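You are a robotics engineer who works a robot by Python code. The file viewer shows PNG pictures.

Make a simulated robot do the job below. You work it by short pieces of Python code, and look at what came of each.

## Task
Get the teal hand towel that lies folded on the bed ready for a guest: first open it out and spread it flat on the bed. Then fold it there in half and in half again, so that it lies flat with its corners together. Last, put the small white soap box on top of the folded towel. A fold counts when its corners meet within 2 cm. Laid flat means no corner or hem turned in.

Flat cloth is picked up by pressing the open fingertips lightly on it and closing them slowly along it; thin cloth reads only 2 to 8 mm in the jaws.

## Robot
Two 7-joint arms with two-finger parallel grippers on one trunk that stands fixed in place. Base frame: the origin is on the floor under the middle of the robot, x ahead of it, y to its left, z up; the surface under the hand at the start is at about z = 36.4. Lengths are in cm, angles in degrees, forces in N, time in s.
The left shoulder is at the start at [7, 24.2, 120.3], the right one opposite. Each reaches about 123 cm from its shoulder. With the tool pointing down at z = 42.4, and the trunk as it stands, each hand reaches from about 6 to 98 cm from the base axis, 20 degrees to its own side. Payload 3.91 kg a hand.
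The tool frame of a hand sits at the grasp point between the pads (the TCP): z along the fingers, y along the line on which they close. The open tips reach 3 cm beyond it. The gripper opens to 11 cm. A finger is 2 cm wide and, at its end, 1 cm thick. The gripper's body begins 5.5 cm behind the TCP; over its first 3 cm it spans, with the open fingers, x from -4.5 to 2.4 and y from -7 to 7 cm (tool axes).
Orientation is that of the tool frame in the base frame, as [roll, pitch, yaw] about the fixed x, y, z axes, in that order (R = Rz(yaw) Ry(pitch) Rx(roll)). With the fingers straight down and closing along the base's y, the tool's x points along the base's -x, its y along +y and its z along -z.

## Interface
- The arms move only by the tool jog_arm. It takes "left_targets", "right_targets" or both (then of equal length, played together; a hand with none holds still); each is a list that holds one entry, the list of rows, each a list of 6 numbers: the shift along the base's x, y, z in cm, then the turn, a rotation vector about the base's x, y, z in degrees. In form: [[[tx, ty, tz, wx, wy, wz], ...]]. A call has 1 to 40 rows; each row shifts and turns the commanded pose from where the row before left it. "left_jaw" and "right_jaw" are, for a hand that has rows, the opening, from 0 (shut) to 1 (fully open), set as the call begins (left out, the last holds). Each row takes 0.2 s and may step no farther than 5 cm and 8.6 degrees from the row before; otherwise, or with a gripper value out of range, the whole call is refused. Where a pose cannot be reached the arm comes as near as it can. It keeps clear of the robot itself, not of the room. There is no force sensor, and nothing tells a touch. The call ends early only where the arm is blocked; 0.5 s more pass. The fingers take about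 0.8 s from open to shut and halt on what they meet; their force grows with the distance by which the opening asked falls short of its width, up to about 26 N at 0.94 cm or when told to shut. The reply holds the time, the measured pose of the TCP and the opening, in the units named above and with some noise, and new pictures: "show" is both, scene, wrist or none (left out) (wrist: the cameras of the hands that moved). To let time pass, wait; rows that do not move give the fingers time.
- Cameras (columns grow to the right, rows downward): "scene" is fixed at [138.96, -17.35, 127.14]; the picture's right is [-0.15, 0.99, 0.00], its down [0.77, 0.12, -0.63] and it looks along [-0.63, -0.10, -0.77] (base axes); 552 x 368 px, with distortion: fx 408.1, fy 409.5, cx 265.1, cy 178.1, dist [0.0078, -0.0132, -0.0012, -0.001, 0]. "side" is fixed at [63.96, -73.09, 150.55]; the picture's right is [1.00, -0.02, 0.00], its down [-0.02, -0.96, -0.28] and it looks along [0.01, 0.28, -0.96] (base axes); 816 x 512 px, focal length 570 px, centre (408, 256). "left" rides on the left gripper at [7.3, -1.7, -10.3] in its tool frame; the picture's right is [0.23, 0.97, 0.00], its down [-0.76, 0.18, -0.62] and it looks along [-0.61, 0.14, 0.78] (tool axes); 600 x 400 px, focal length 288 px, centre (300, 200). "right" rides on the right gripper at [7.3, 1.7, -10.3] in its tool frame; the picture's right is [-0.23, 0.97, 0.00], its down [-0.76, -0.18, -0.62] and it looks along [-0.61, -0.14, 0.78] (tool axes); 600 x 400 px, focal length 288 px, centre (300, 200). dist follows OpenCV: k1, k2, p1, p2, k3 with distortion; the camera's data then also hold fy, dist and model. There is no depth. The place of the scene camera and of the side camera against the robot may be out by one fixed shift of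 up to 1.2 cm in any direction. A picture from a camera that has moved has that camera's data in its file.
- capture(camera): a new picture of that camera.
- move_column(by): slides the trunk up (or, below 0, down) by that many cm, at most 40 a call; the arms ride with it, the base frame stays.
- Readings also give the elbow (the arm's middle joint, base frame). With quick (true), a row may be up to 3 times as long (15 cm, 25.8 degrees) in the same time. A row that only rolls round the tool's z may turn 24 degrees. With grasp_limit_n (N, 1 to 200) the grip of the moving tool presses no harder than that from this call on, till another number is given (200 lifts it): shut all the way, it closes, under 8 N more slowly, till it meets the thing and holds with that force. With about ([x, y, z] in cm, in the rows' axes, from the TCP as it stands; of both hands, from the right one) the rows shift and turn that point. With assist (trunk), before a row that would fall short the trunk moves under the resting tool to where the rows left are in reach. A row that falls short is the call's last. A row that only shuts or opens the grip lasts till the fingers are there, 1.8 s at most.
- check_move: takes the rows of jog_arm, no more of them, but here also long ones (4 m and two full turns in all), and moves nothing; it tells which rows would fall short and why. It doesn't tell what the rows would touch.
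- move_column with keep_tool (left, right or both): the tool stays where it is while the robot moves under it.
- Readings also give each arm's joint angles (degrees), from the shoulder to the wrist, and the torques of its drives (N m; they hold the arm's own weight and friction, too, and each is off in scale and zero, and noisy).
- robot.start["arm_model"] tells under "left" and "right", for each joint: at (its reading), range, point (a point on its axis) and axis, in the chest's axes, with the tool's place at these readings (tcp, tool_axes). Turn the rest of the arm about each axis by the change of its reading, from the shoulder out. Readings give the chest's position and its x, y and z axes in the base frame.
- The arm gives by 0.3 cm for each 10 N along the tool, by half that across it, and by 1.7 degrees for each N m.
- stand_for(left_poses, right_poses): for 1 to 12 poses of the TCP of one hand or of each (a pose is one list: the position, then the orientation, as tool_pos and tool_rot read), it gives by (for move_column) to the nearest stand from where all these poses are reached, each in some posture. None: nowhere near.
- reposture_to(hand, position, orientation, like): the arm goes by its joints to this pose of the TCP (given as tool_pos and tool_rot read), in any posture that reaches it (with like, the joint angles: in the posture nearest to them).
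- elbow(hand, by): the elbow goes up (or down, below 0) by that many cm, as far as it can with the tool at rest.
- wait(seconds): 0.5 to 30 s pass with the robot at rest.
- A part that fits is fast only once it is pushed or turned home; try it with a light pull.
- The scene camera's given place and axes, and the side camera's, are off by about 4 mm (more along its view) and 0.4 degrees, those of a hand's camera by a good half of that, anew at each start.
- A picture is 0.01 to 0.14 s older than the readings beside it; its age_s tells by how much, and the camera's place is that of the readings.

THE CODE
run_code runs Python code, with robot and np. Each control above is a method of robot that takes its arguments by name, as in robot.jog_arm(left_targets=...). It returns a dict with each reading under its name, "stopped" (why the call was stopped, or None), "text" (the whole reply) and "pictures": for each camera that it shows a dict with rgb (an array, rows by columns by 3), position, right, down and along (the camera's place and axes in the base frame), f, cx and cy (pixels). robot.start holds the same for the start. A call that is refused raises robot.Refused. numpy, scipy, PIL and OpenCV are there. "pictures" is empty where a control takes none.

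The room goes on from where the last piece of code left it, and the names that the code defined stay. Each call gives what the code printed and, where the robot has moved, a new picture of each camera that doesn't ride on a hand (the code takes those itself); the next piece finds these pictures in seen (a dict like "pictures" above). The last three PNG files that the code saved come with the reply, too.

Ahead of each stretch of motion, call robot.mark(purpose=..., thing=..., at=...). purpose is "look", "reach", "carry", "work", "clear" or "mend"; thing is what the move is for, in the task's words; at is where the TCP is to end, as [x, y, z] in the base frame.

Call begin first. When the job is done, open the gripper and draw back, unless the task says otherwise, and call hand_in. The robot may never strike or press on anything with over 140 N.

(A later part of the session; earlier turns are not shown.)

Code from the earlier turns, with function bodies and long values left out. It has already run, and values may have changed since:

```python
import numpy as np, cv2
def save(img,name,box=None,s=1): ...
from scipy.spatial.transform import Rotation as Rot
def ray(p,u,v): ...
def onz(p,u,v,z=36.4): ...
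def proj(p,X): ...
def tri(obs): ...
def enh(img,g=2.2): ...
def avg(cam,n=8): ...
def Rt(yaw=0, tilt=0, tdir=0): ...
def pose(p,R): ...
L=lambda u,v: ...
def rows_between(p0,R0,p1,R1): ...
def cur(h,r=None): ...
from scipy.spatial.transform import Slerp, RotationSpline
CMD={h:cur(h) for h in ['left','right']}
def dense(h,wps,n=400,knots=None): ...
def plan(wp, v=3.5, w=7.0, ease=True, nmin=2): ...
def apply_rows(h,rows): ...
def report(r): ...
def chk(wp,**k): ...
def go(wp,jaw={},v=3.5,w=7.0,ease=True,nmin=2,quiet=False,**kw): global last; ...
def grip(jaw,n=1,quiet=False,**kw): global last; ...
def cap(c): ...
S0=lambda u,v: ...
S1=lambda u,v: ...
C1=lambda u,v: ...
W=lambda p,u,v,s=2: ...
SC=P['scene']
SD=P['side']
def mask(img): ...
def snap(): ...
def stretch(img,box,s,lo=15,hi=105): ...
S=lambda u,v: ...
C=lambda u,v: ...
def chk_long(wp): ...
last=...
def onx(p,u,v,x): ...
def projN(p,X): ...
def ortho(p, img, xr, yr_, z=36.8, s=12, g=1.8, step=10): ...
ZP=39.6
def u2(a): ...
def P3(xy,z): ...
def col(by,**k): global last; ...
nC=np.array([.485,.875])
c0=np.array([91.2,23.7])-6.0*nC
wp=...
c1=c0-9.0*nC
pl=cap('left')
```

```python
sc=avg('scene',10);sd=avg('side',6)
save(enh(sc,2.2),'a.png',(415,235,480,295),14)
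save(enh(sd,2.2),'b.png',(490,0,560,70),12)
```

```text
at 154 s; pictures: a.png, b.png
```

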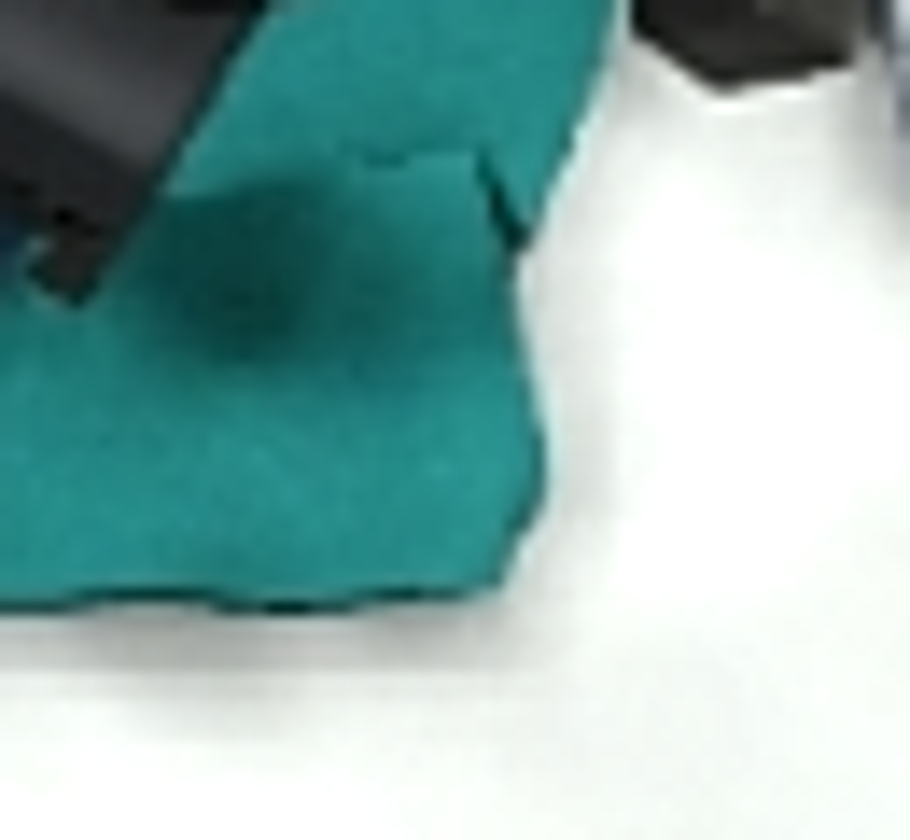

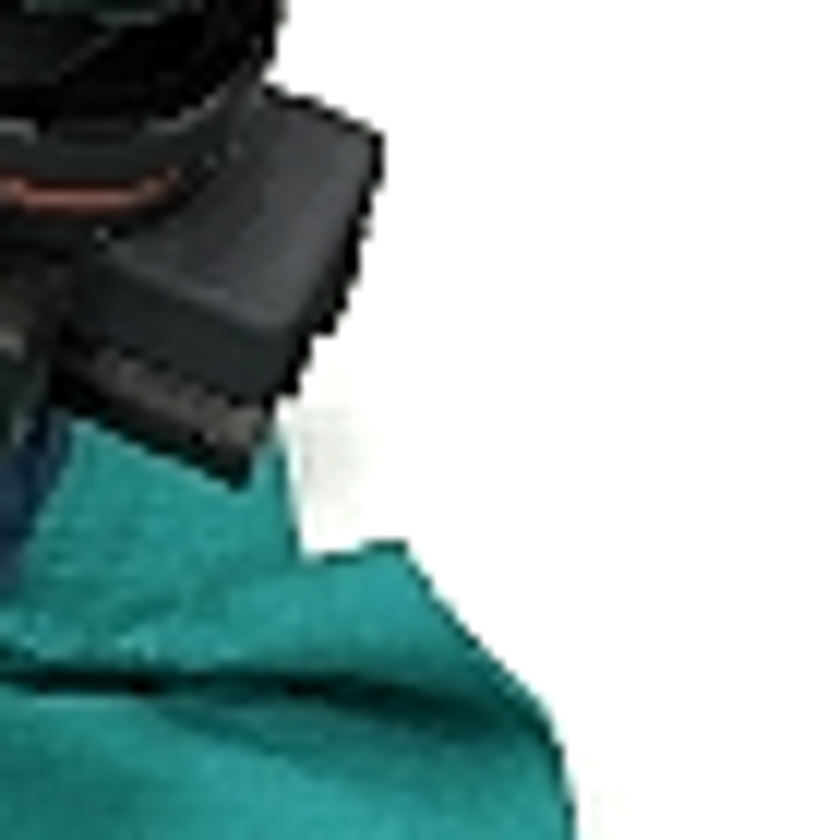

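```python
c2=c1-3.0*nC
go({'left':[(P3(c2,39.55),)]},v=1.3,quiet=True)
save(enh(avg('scene',5),2.2),'b.png',(405,235,470,295),14)
c3=np.array([86.8,16.5])
go({'left':[(P3(c2,43.5),),(P3(c3,43),Rt(-128))]},v=2.5)
pl=cap('left');pl['rgb']=avg('left',3)
save(enh(pl['rgb'],1.8),'a.png',None,2)
```

```text
t 157.0 stopped None chest [0.96, -0.21, 98.18]
left [86.82 16.63 42.81] err [ 0.02  0.13 -0.19] rot err 0.5 open 0.0 elbow [48.95, 48.09, 73.61] 
   q [58.8, 30.2, -78.0, 74.8, 65.1, -78.7, -83.8] tq [53.47, 6.2, 15.71, 7.7, -0.14, -0.13, -0.06]
right [ 90.13 -53.43  47.03] err [0.13 0.07 0.03] rot err 0.4 open 6.03 elbow [45.23, -61.82, 89.72] 
   q [78.6, 47.4, -107.8, 62.7, 95.3, -62.5, -119.3] tq [49.42, 7.13, 17.39, -3.02, 0.43, -0.12, -0.19]
at 157 s; pictures: scene, side, b.png, a.png
```

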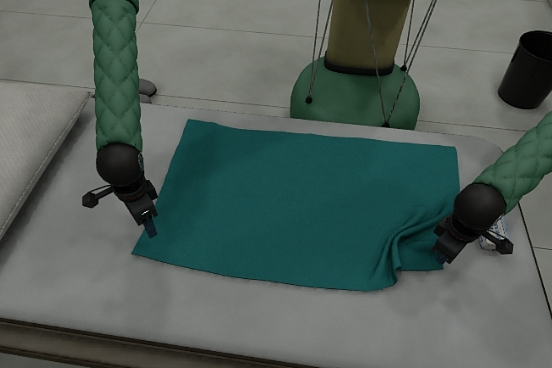

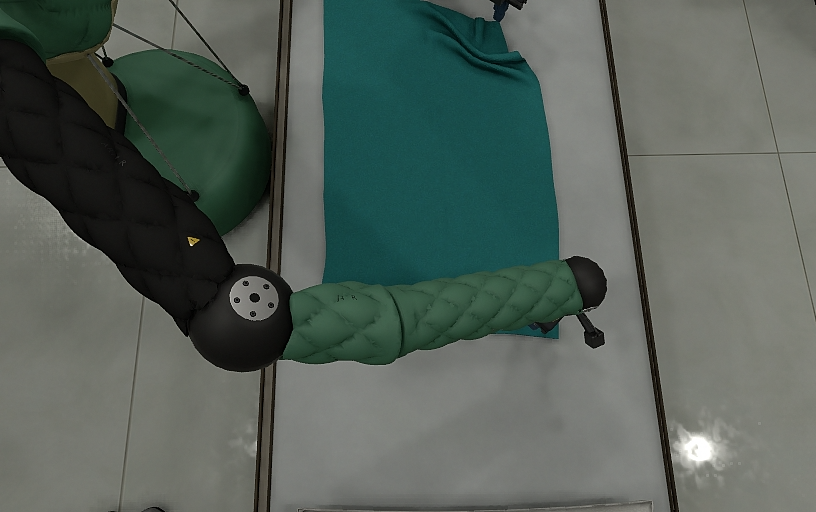

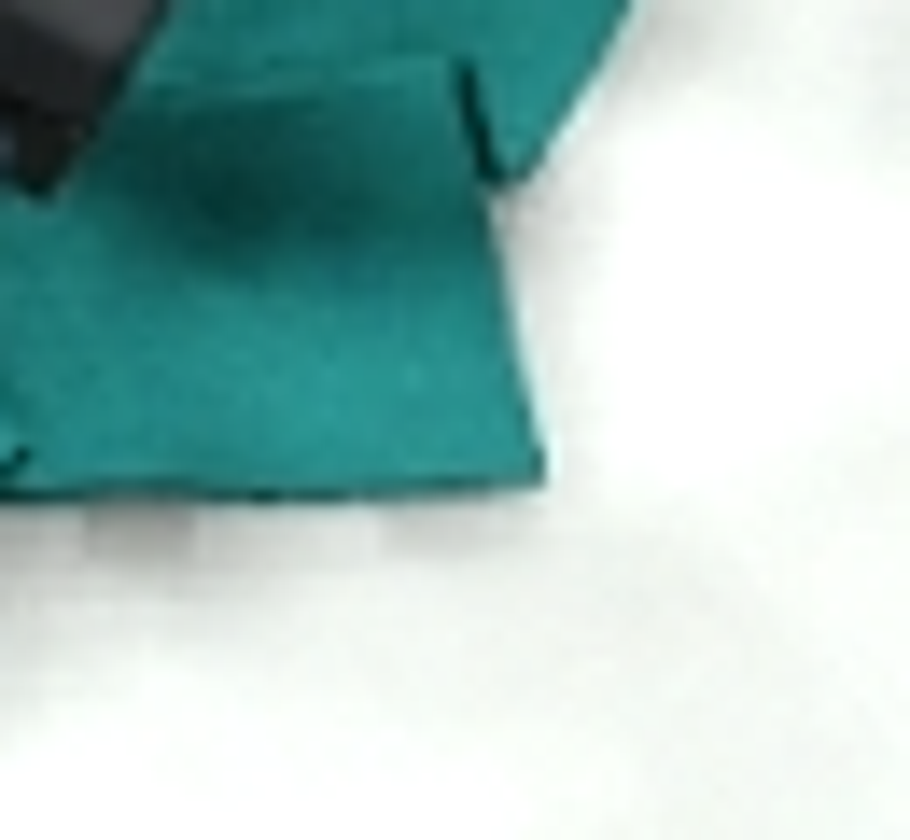

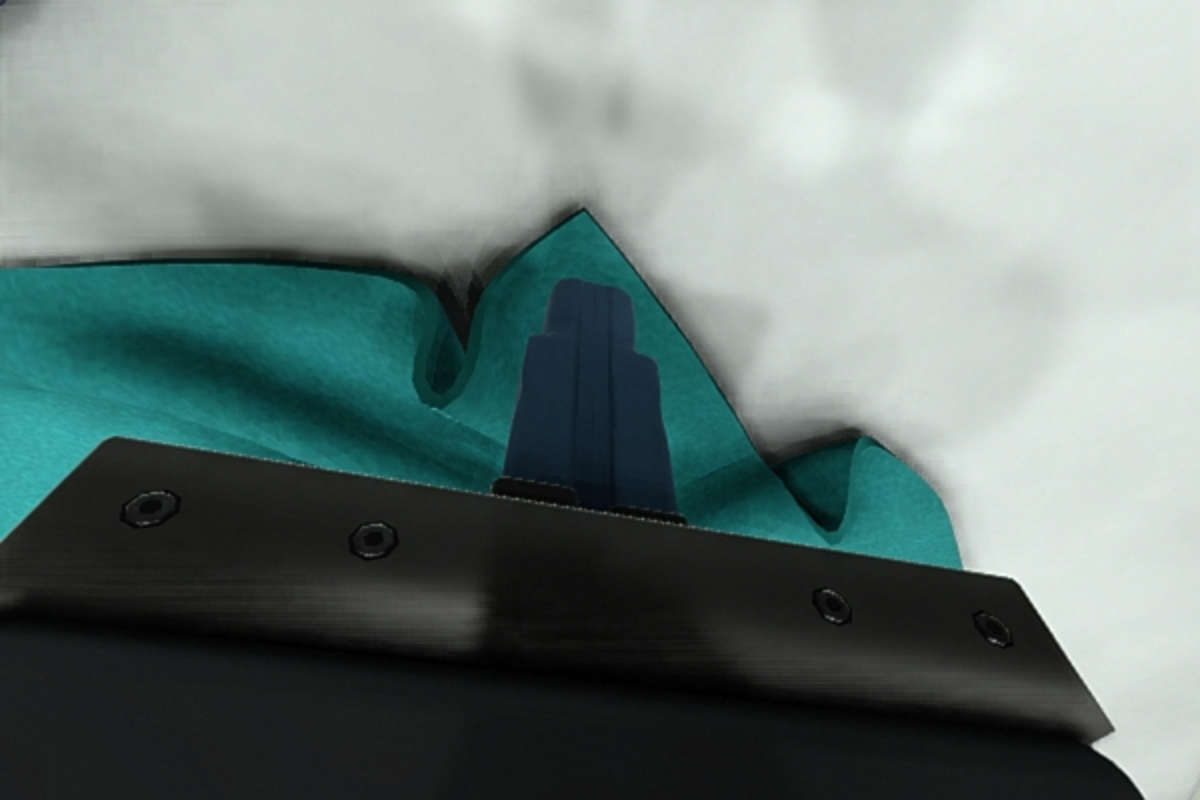

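```python
tC=onz(*W(pl,585,210),36.8)[:2];print(tC)
d0=tC-2.4*u2(47);d1=np.array([95.1,27.3])-2.4*u2(47)
go({'left':[(P3(d0,41),),(P3(d0,39.55),)]},v=2.0,quiet=True)
robot.mark(purpose='mend',thing='teal hand towel',at=P3(d1,39.55))
go({'left':[(P3(d1,39.55),Rt(-135))]},v=1.5)
pl=cap('left');pl['rgb']=avg('left',3)
save(enh(pl['rgb'],1.8),'a.png',None,2)
save(ortho(SC,avg('scene',4),(36,106),(-66,40)),'b.png')
save(ortho(SD,avg('side',4),(36,106),(-66,40)),'c.png')
```

```text
[87.   18.33]
t 160.8 stopped None chest [1.04, -0.13, 98.28]
left [93.38 25.52 39.77] err [-0.08 -0.02  0.22] rot err 0.7 open 0.0 elbow [50.09, 46.81, 74.25] 
   q [59.9, 28.6, -77.4, 59.0, 68.8, -74.0, -104.9] tq [48.84, 10.33, 10.31, 2.9, -1.09, 0.39, -0.13]
right [ 90.11 -53.39  47.01] err [0.11 0.11 0.01] rot err 0.4 open 6.03 elbow [45.56, -61.27, 89.65] 
   q [79.0, 47.2, -108.8, 62.6, 96.0, -62.1, -119.4] tq [50.47, 7.03, 17.07, -2.81, 0.33, 0.03, -0.12]
at 161 s; pictures: scene, side, a.png, b.png, c.png
```

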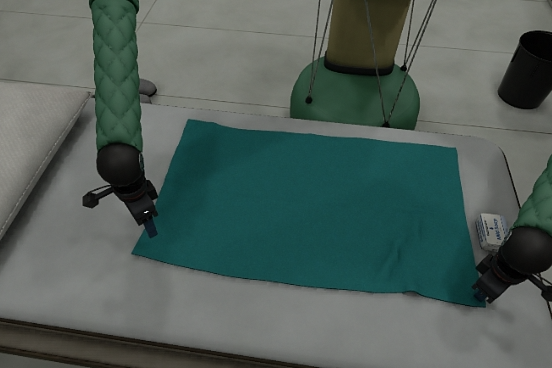

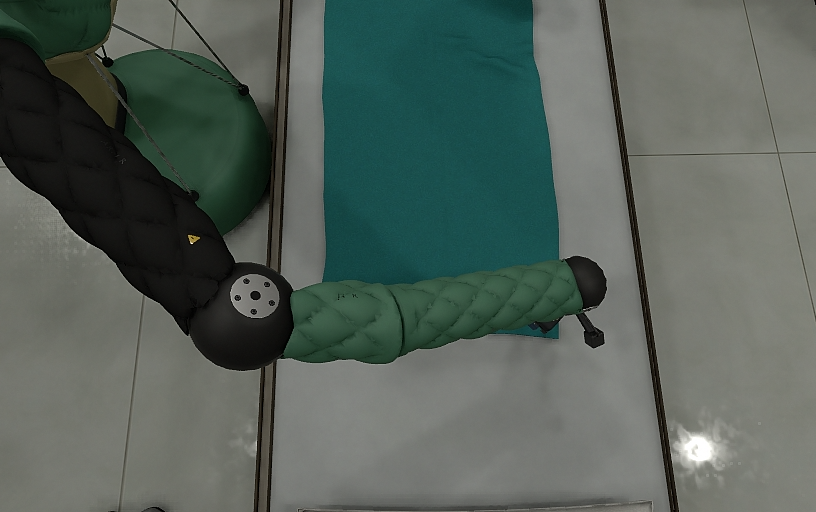

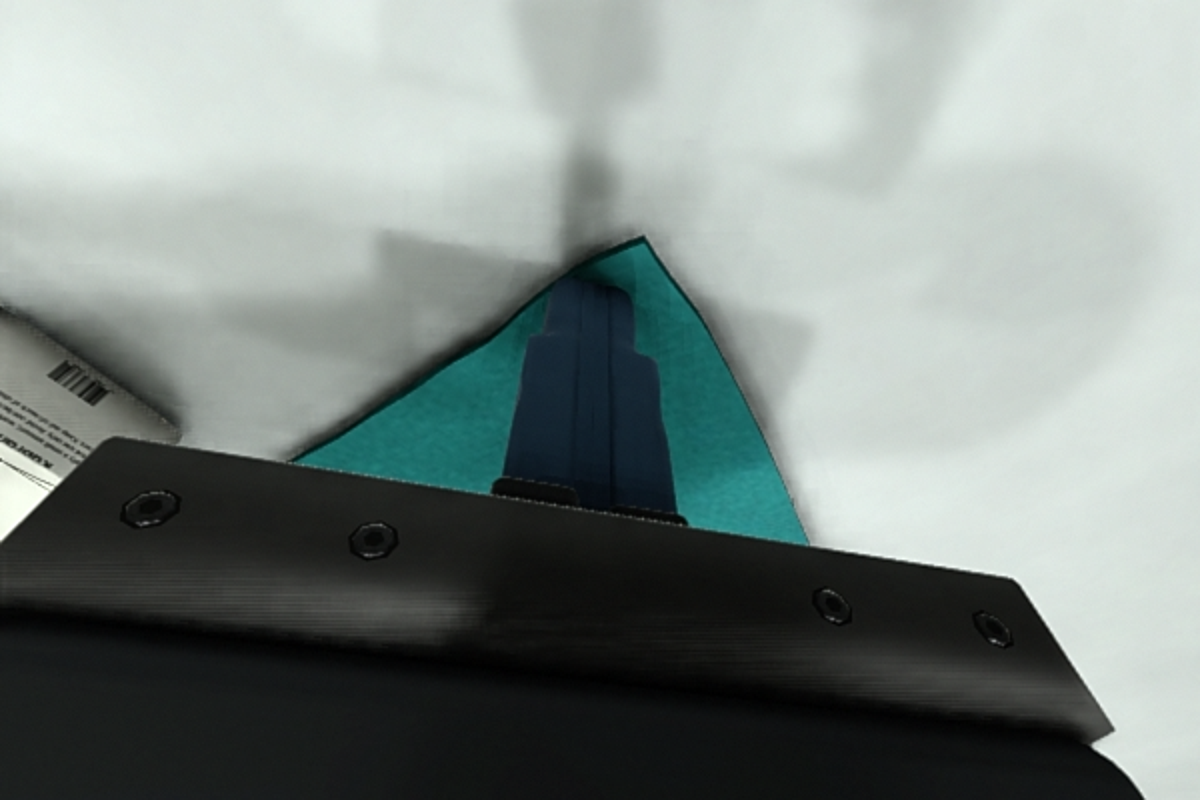

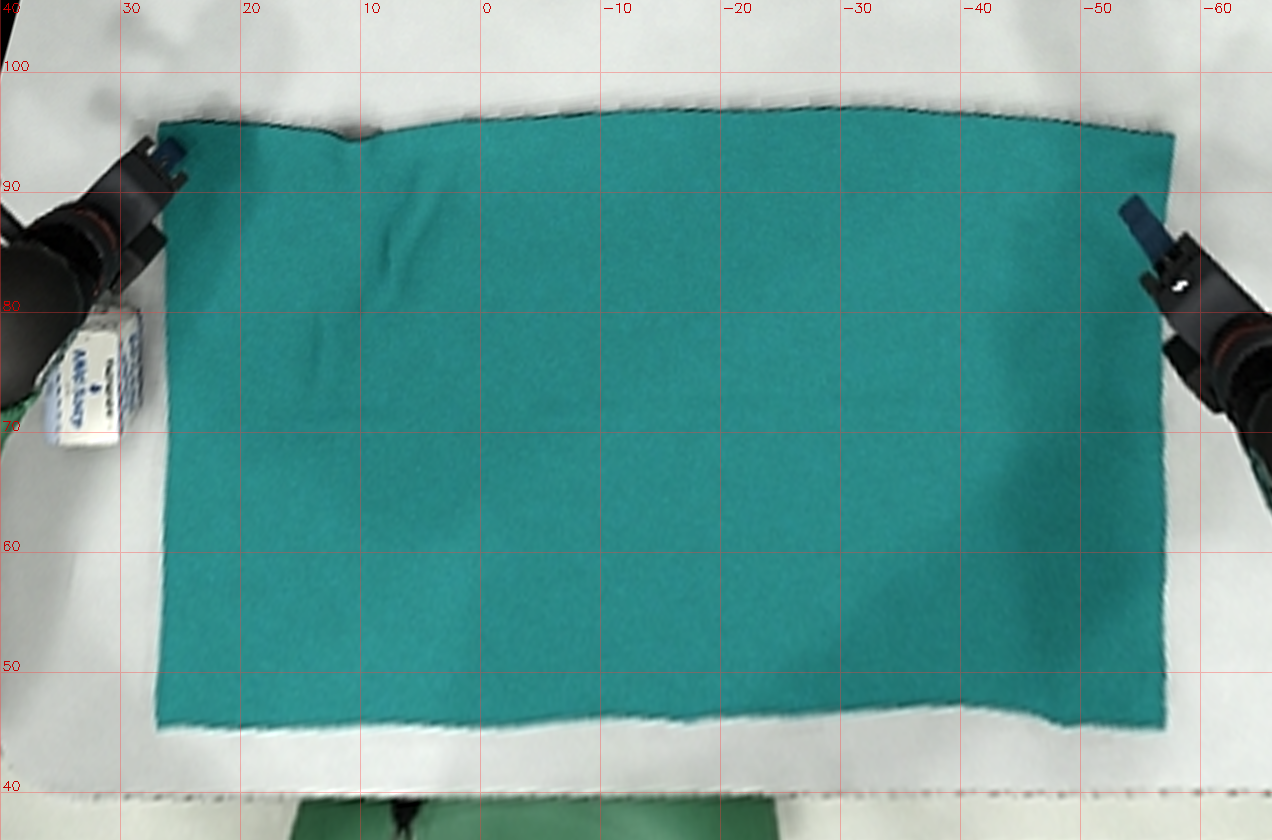

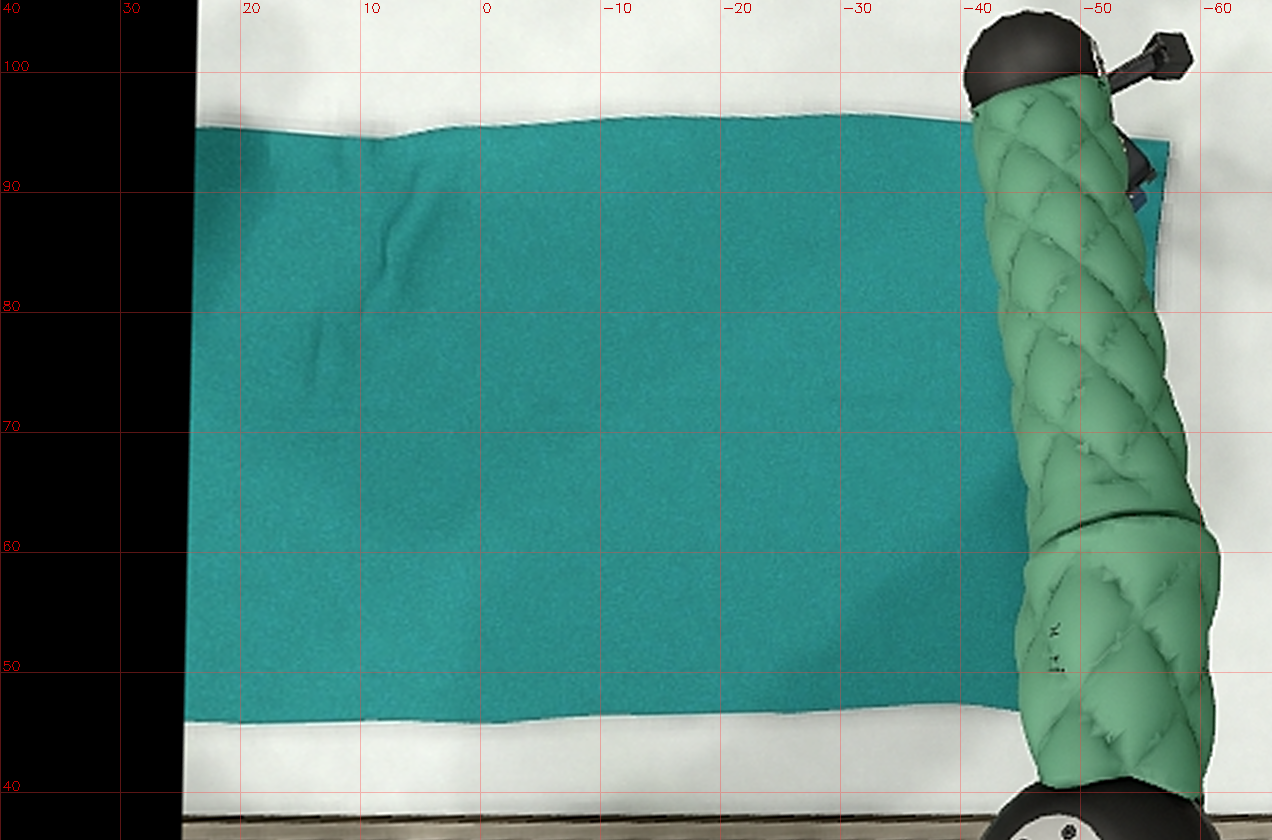

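```python
d2=d1+[-0.2,1.1]
go({'left':[(P3(d2,39.55),)]},v=1.0,quiet=True)
robot.mark(purpose='clear',thing='teal hand towel',at=[91.8,24.2,47])
go({'left':[(P3(d2,42),),([91.8,24.2,47],)]},v=2.5,quiet=True)
last=robot.wait(seconds=2.0);report(last)
pl=cap('left');pl['rgb']=avg('left',3)
pr=cap('right');pr['rgb']=avg('right',3)
save(np.vstack([enh(pl['rgb'],1.8),enh(pr['rgb'],1.8)]),'a.png',None,2)
sc=avg('scene',6);sd=avg('side',6)
save(ortho(SC,sc,(36,106),(-66,40)),'b.png')
save(enh(sc,2),'c.png',(110,100,520,320),3.5)
```

```text
t 165.4 stopped None chest [1.14, -0.23, 98.23]
left [91.77 24.38 46.76] err [-0.03  0.18 -0.24] rot err 0.2 open 0.0 elbow [49.24, 50.52, 76.95] 
   q [62.5, 32.7, -77.2, 69.5, 69.2, -79.1, -99.0] tq [55.62, 6.88, 15.55, 6.02, -0.07, 0.08, -0.08]
right [ 90.05 -53.38  47.02] err [0.05 0.12 0.02] rot err 0.4 open 6.03 elbow [45.11, -61.66, 89.95] 
   q [79.0, 47.3, -108.7, 62.7, 95.9, -62.1, -119.4] tq [50.1, 6.59, 17.63, -2.66, 0.34, 0.02, -0.24]
at 165 s; pictures: scene, side, a.png, b.png, c.png
```

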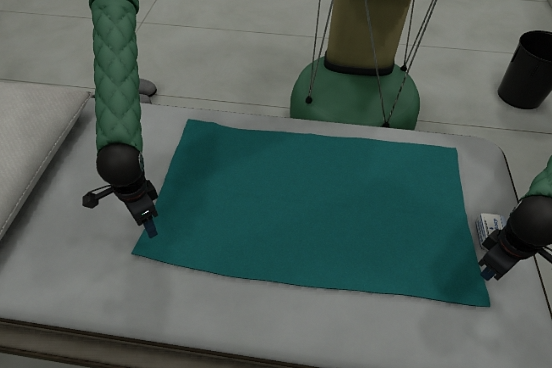

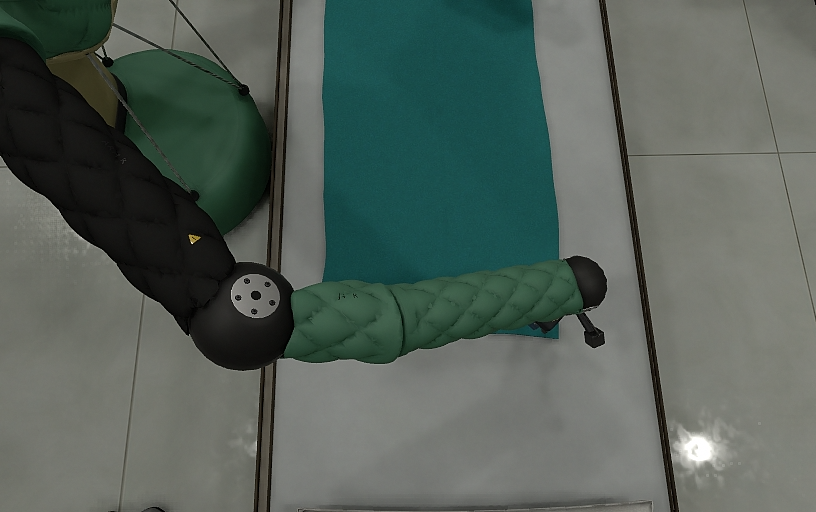

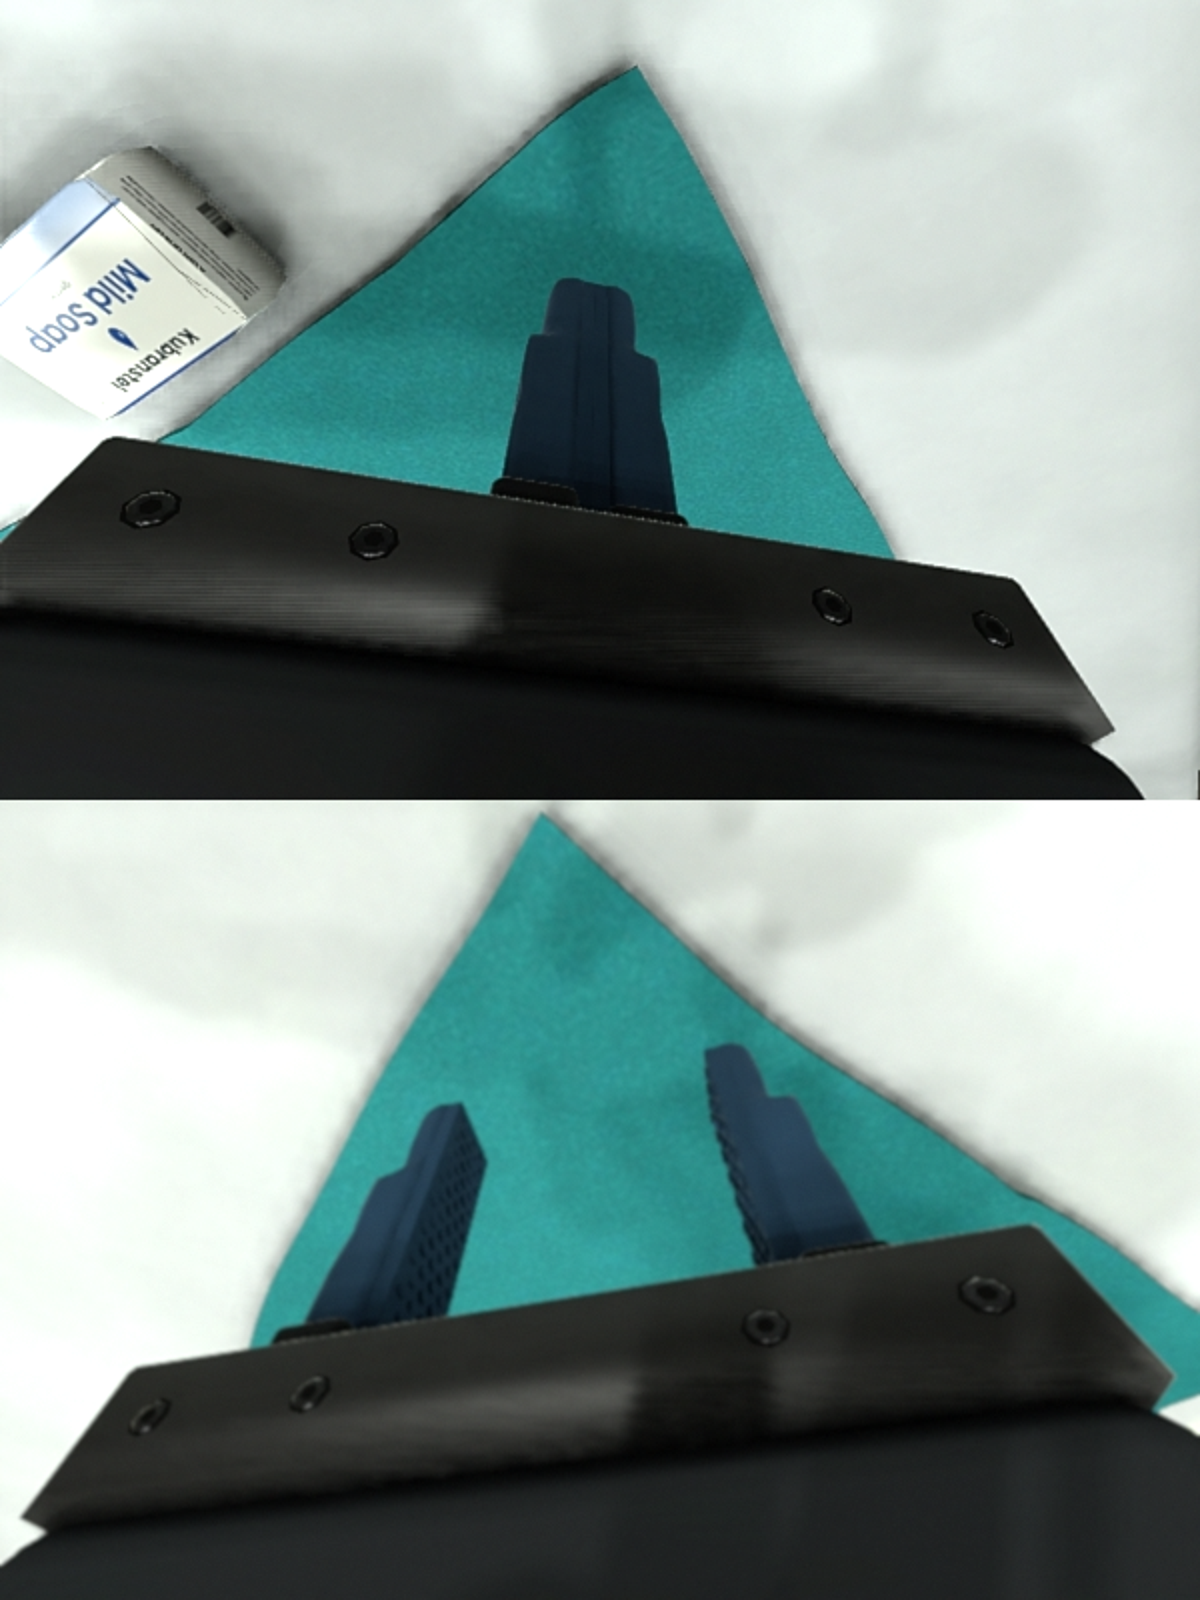

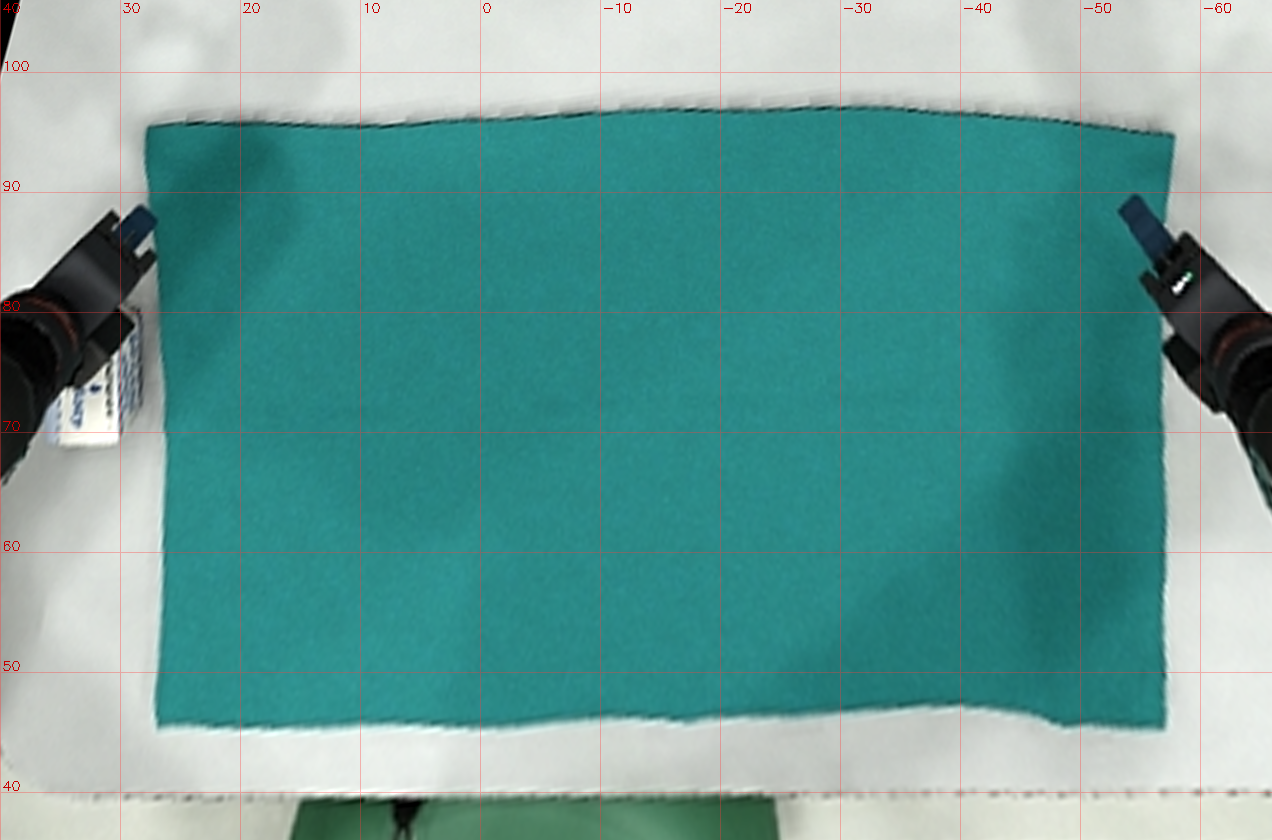

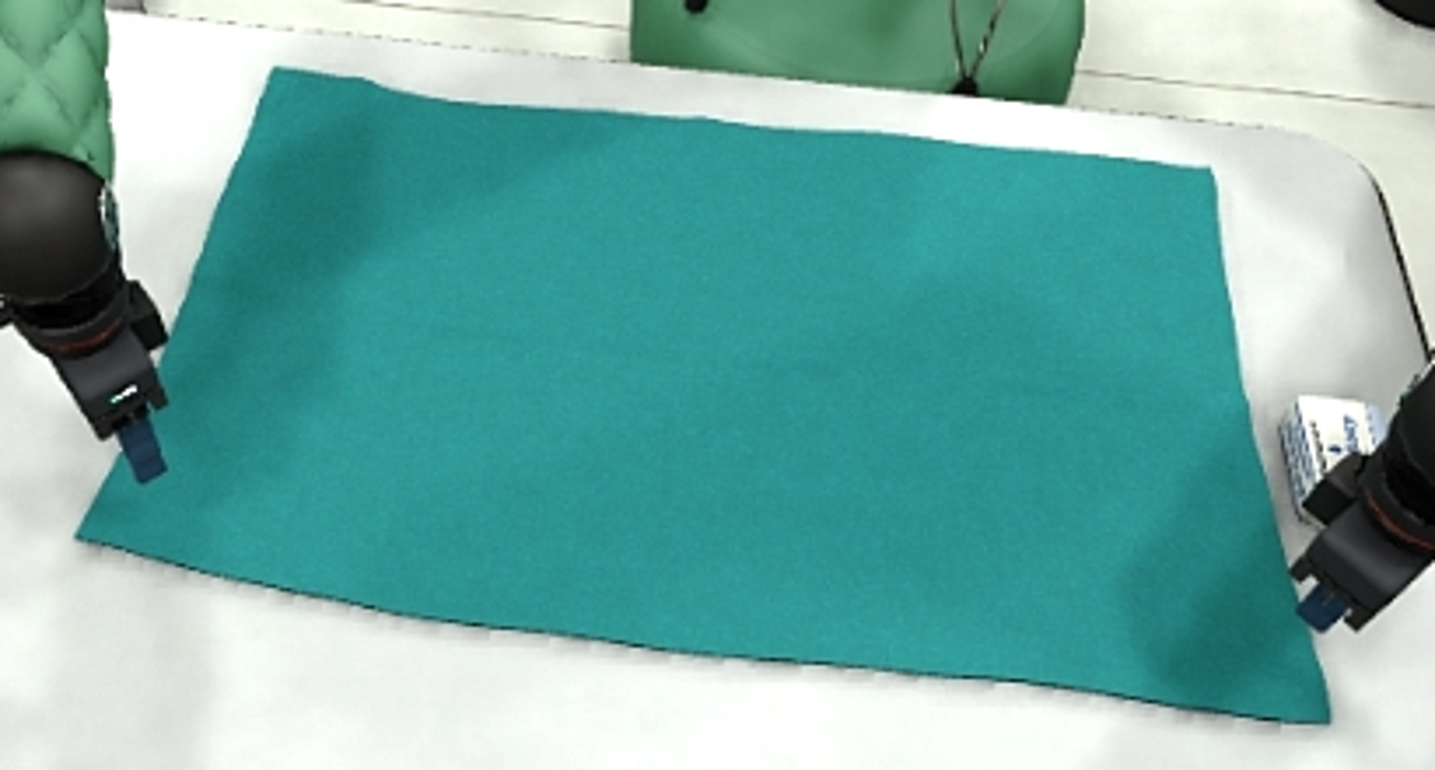

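```python
B=onz(*W(pr,542,13),36.8)[:2];Cc=onz(*W(pl,637,67),36.8)[:2]
print('B',B,'C',Cc)
def o2w(u,v,xr=(36,106),yr_=(-66,40),s=12): return np.array([xr[1]-v/s,yr_[1]-u/s])
print('scene B',o2w(1174,134),'C',o2w(146,127),'A',o2w(1165,729),'D',o2w(157,727))
Ac=np.array([45.2,-56.9]);Dc=np.array([45.2,26.8])
gB=B+4*u2(135);gC=Cc+4*u2(225)
hB=gB+2.2*u2(135);hC=gC+2.2*u2(225)
RL0,RR0=Rt(-135),Rt(135)
RL1,RR1=Rt(-225,76,-45),Rt(225,76,45)
def sl(Ra,Rb,t): return Slerp([0,1],Rot.concatenate([Ra,Rb]))(t)
def tcp_for(neck,R): return np.array(neck,float)-R.apply([-1,0,3])
def fold_wps(n0,n1,R0,R1,H,ts,hs,rs):
    out=[]
    for t,hh,r in zip(ts,hs,rs):
        R=sl(R0,R1,r);n=np.array(n0)*(1-t)+np.array(n1)*t;n[2]=n0[2]+hh
        out.append((tcp_for(n,R),R))
    return out
nL0=P3(hC+u2(225),36.7);nR0=P3(hB+u2(135),36.7)
nL1=P3(Dc+[5.3,-4.9],39.2);nR1=P3(Ac+[5.3,4.9],39.2)
print(nL0,nL1,nR0,nR1)
ts=[.06,.25,.5,.72,.9,1];hs=[3.5,12,20,15,7,2.5];rs=[.03,.25,.55,.8,.97,1]
wpF={'left':fold_wps(nL0,nL1,RL0,RL1,20,ts,hs,rs),'right':fold_wps(nR0,nR1,RR0,RR1,20,ts,hs,rs)}
for h in wpF: print(h,[w[0] for w in wpF[h]])
chk({'left':[(P3(hC,39.6),RL0)]+wpF['left'],'right':[(P3(hB,39.6),RR0)]+wpF['right']},v=2.5,w=6)
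```

```text
B [ 94.71 -57.43] C [94.95 27.45]
scene B [ 94.83 -57.83] C [95.42 27.83] A [ 45.25 -57.08] D [45.42 26.92]
[89.85711127477683, 22.362341268556033, 36.7] [50.5, 21.9, 39.2] [89.62130418450604, -52.343819765841324, 36.7] [50.5, -52.0, 39.2]
left [array([88.1 , 23.02, 43.23]), array([79.82, 22.87, 51.79]), array([68.97, 23.04, 59.48]), array([59.77, 23.43, 53.93]), array([52.55, 23.76, 45.48]), array([48.61, 23.79, 40.9 ])]
right [array([ 87.88, -53.  ,  43.23]), array([ 79.64, -52.88,  51.79]), array([ 68.85, -53.08,  59.48]), array([ 59.71, -53.5 ,  53.93]), array([ 52.53, -53.85,  45.48]), array([ 48.61, -53.89,  40.9 ])]
29 rows: every row is in reach
at 165 s; pictures: scene, side
```

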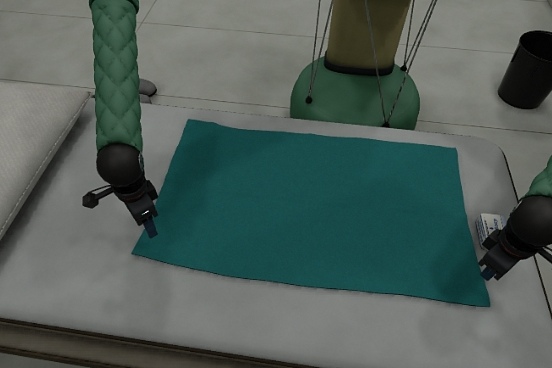

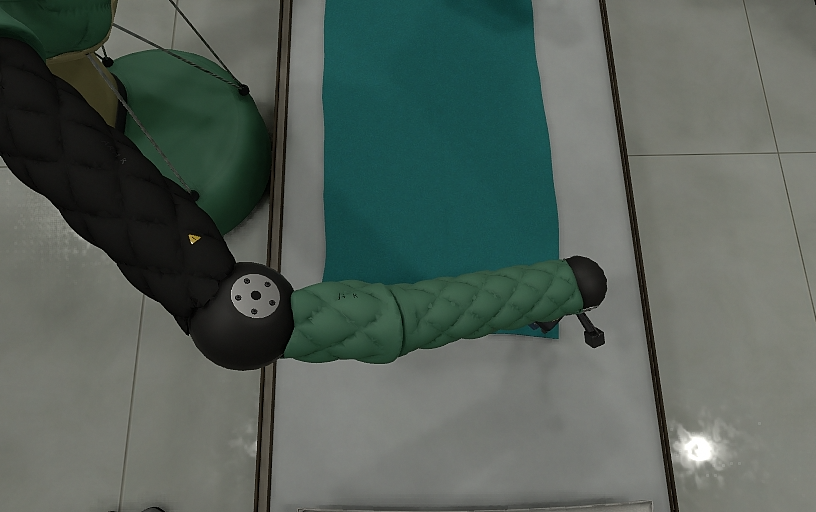

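```python
robot.mark(purpose='reach',thing='teal hand towel',at=P3(gC,39.6))
go({'left':[(P3(gC,41.5),RL0),(P3(gC,39.6),)],'right':[(P3(gB,41.5),RR0),(P3(gB,39.6),)]},jaw={'left':0.46,'right':0.46},v=1.8)
robot.mark(purpose='work',thing='teal hand towel',at=P3(hC,39.6))
go({'left':[(P3(hC,39.6),)],'right':[(P3(hB,39.6),)]},jaw={'left':0,'right':0},v=0.25,ease=False,grasp_limit_n=7)
def both(name='a.png',box=(130,0,470,270),s=2.2,n=3,g=1.9):
    global pl,pr
    pl=cap('left');pl['rgb']=avg('left',n);pr=cap('right');pr['rgb']=avg('right',n)
    x0,y0,x1,y1=box
    save(np.hstack([enh(pl['rgb'],g)[y0:y1,x0:x1],enh(pr['rgb'],g)[y0:y1,x0:x1]]),name,None,s)
both()
```

```text
t 167.5 stopped None chest [1.01, -0.08, 98.45]
left [92.11 24.74 39.71] err [-0.01  0.11  0.11] rot err 0.1 open 5.05 elbow [49.57, 47.83, 74.26] 
   q [59.2, 29.5, -77.4, 62.1, 67.6, -74.4, -102.5] tq [47.49, 6.95, 9.88, 3.05, -0.08, -0.17, -0.05]
right [ 91.93 -54.51  39.79] err [0.05 0.1  0.19] rot err 0.4 open 4.98 elbow [47.7, -57.14, 84.43] 
   q [72.6, 41.1, -107.0, 49.6, 98.6, -59.3, -126.4] tq [51.24, 9.89, 14.22, -3.51, 0.23, 0.16, -0.25]
t 170.2 stopped None chest [0.97, -0.18, 98.15]
left [90.65 23.36 39.66] err [0.09 0.29 0.06] rot err 0.1 open 2.08 elbow [49.04, 48.46, 73.96] 
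   q [59.3, 30.2, -78.8, 65.2, 67.5, -74.2, -99.6] tq [44.44, 4.66, 9.51, 6.12, 0.31, -0.51, -0.03]
right [ 90.4  -53.09  39.85] err [ 0.07 -0.04  0.25] rot err 0.4 open 1.65 elbow [46.81, -58.46, 84.7] 
   q [73.1, 42.9, -107.4, 55.0, 96.4, -58.5, -122.7] tq [47.44, 9.13, 14.63, -2.52, 0.51, 0.09, -0.19]
at 170 s; pictures: scene, side, a.png
```

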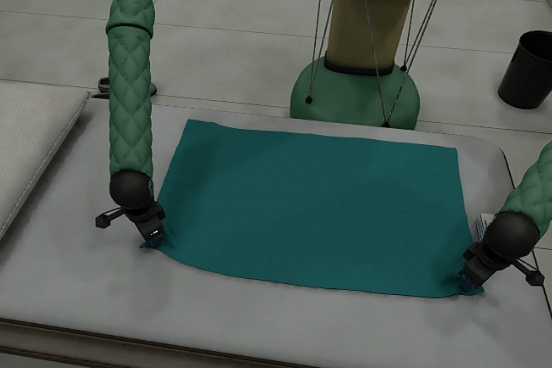

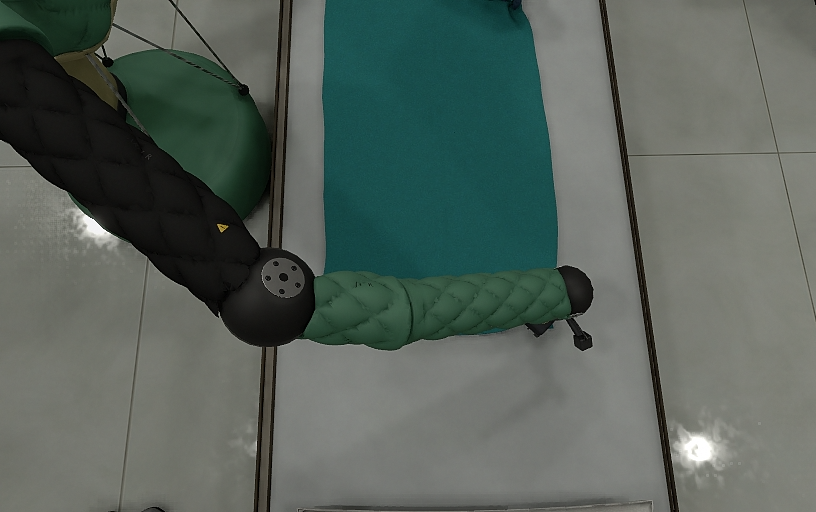

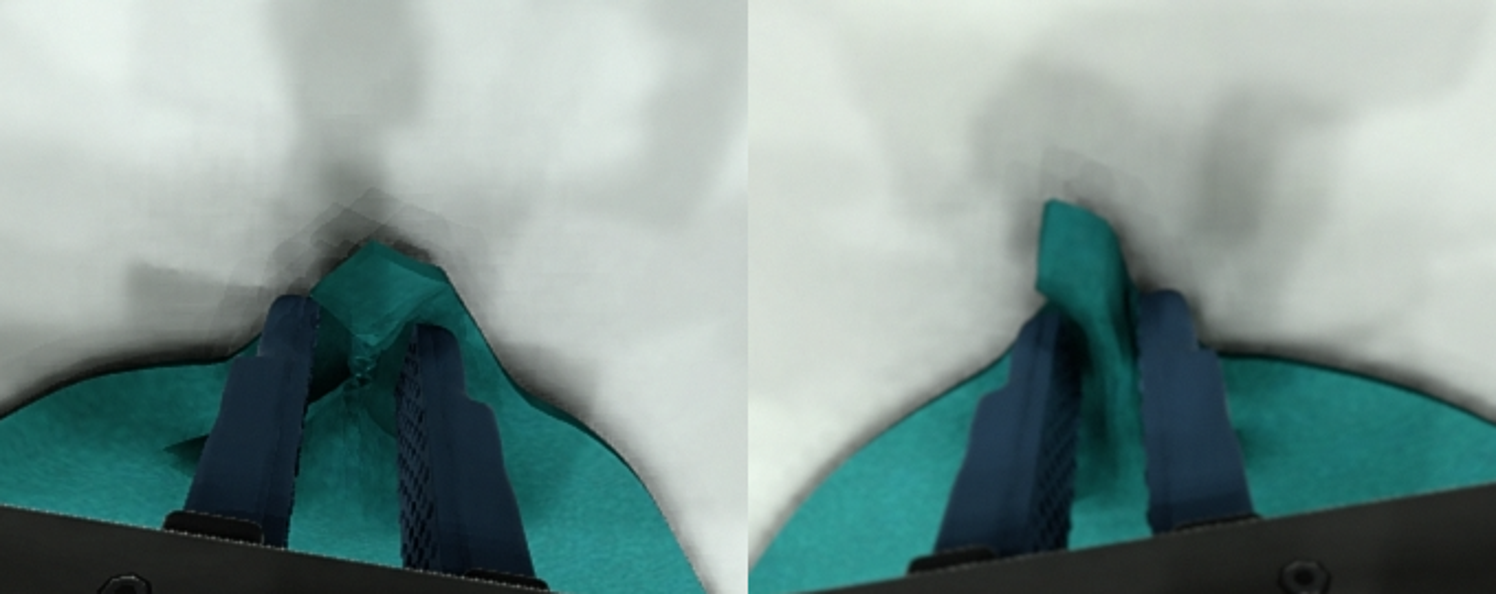

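```python
grip({'left':0,'right':0},quiet=True)
grip({'left':0,'right':0},grasp_limit_n=200)
both()
```

```text
t 171.6 stopped None chest [0.97, -0.19, 98.19]
left [90.7  23.28 39.73] err [0.14 0.21 0.13] rot err 0.1 open 0.55 elbow [49.25, 48.12, 74.15] 
   q [59.3, 30.1, -78.8, 65.2, 67.4, -74.3, -99.6] tq [44.67, 6.65, 9.63, 4.15, 0.19, -0.47, -0.11]
right [ 90.41 -53.1   39.86] err [ 0.08 -0.05  0.26] rot err 0.4 open 0.5 elbow [47.22, -58.37, 85.21] 
   q [73.7, 42.7, -108.8, 54.9, 97.6, -58.0, -122.8] tq [48.92, 9.13, 14.36, -3.21, 0.18, 0.1, -0.24]
at 172 s; pictures: scene, side, a.png
```

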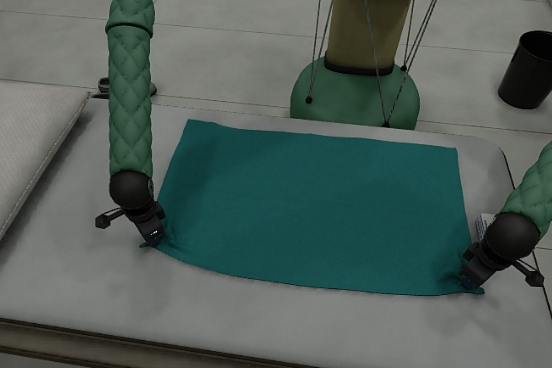

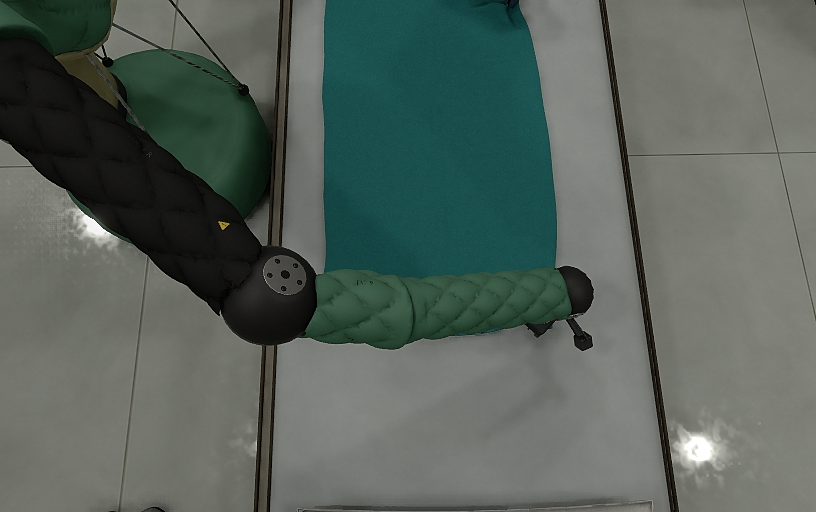

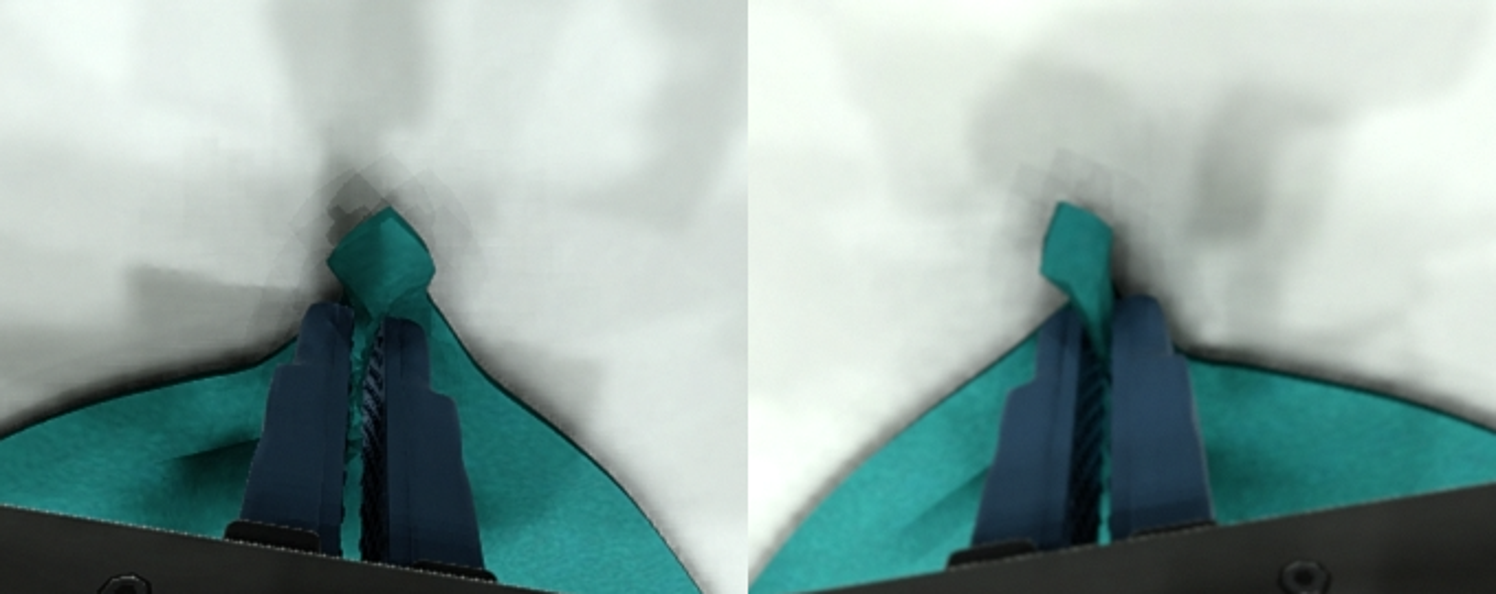

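```python
for i,dy in enumerate([0.1,0.3,0.45,0.45,0.3,0]):
    wpF['left'][i]=(wpF['left'][i][0]+[0,dy,0],wpF['left'][i][1]);wpF['right'][i]=(wpF['right'][i][0]-[0,dy,0],wpF['right'][i][1])
robot.mark(purpose='work',thing='teal hand towel',at=list(wpF['left'][-1][0]))
go({h:wpF[h][:5] for h in wpF},v=2.5,w=6)
both(box=(0,0,600,400),s=1.4)
save(ortho(SC,avg('scene',4),(30,100),(-72,40)),'b.png')
save(ortho(SD,avg('side',4),(30,100),(-72,40)),'c.png')
```

```text
t 176.9 stopped None chest [0.33, 0.07, 98.27]
left [52.52 24.08 45.34] err [-0.03  0.02 -0.14] rot err 0.2 open 0.41 elbow [11.29, 71.78, 72.8] 
   q [4.0, 64.8, -54.2, 119.8, -82.1, -13.0, -53.1] tq [14.79, 31.5, 10.92, 12.32, -0.34, -0.53, -0.02]
right [ 52.44 -54.08  45.53] err [-0.09  0.07  0.05] rot err 0.4 open 0.48 elbow [13.58, -77.69, 92.6] 
   q [61.0, 84.5, -118.8, 102.3, 47.6, 39.9, -166.6] tq [13.67, 23.08, 13.69, 1.63, 0.31, 1.16, -0.1]
at 178 s; pictures: scene, side, a.png, b.png, c.png
```

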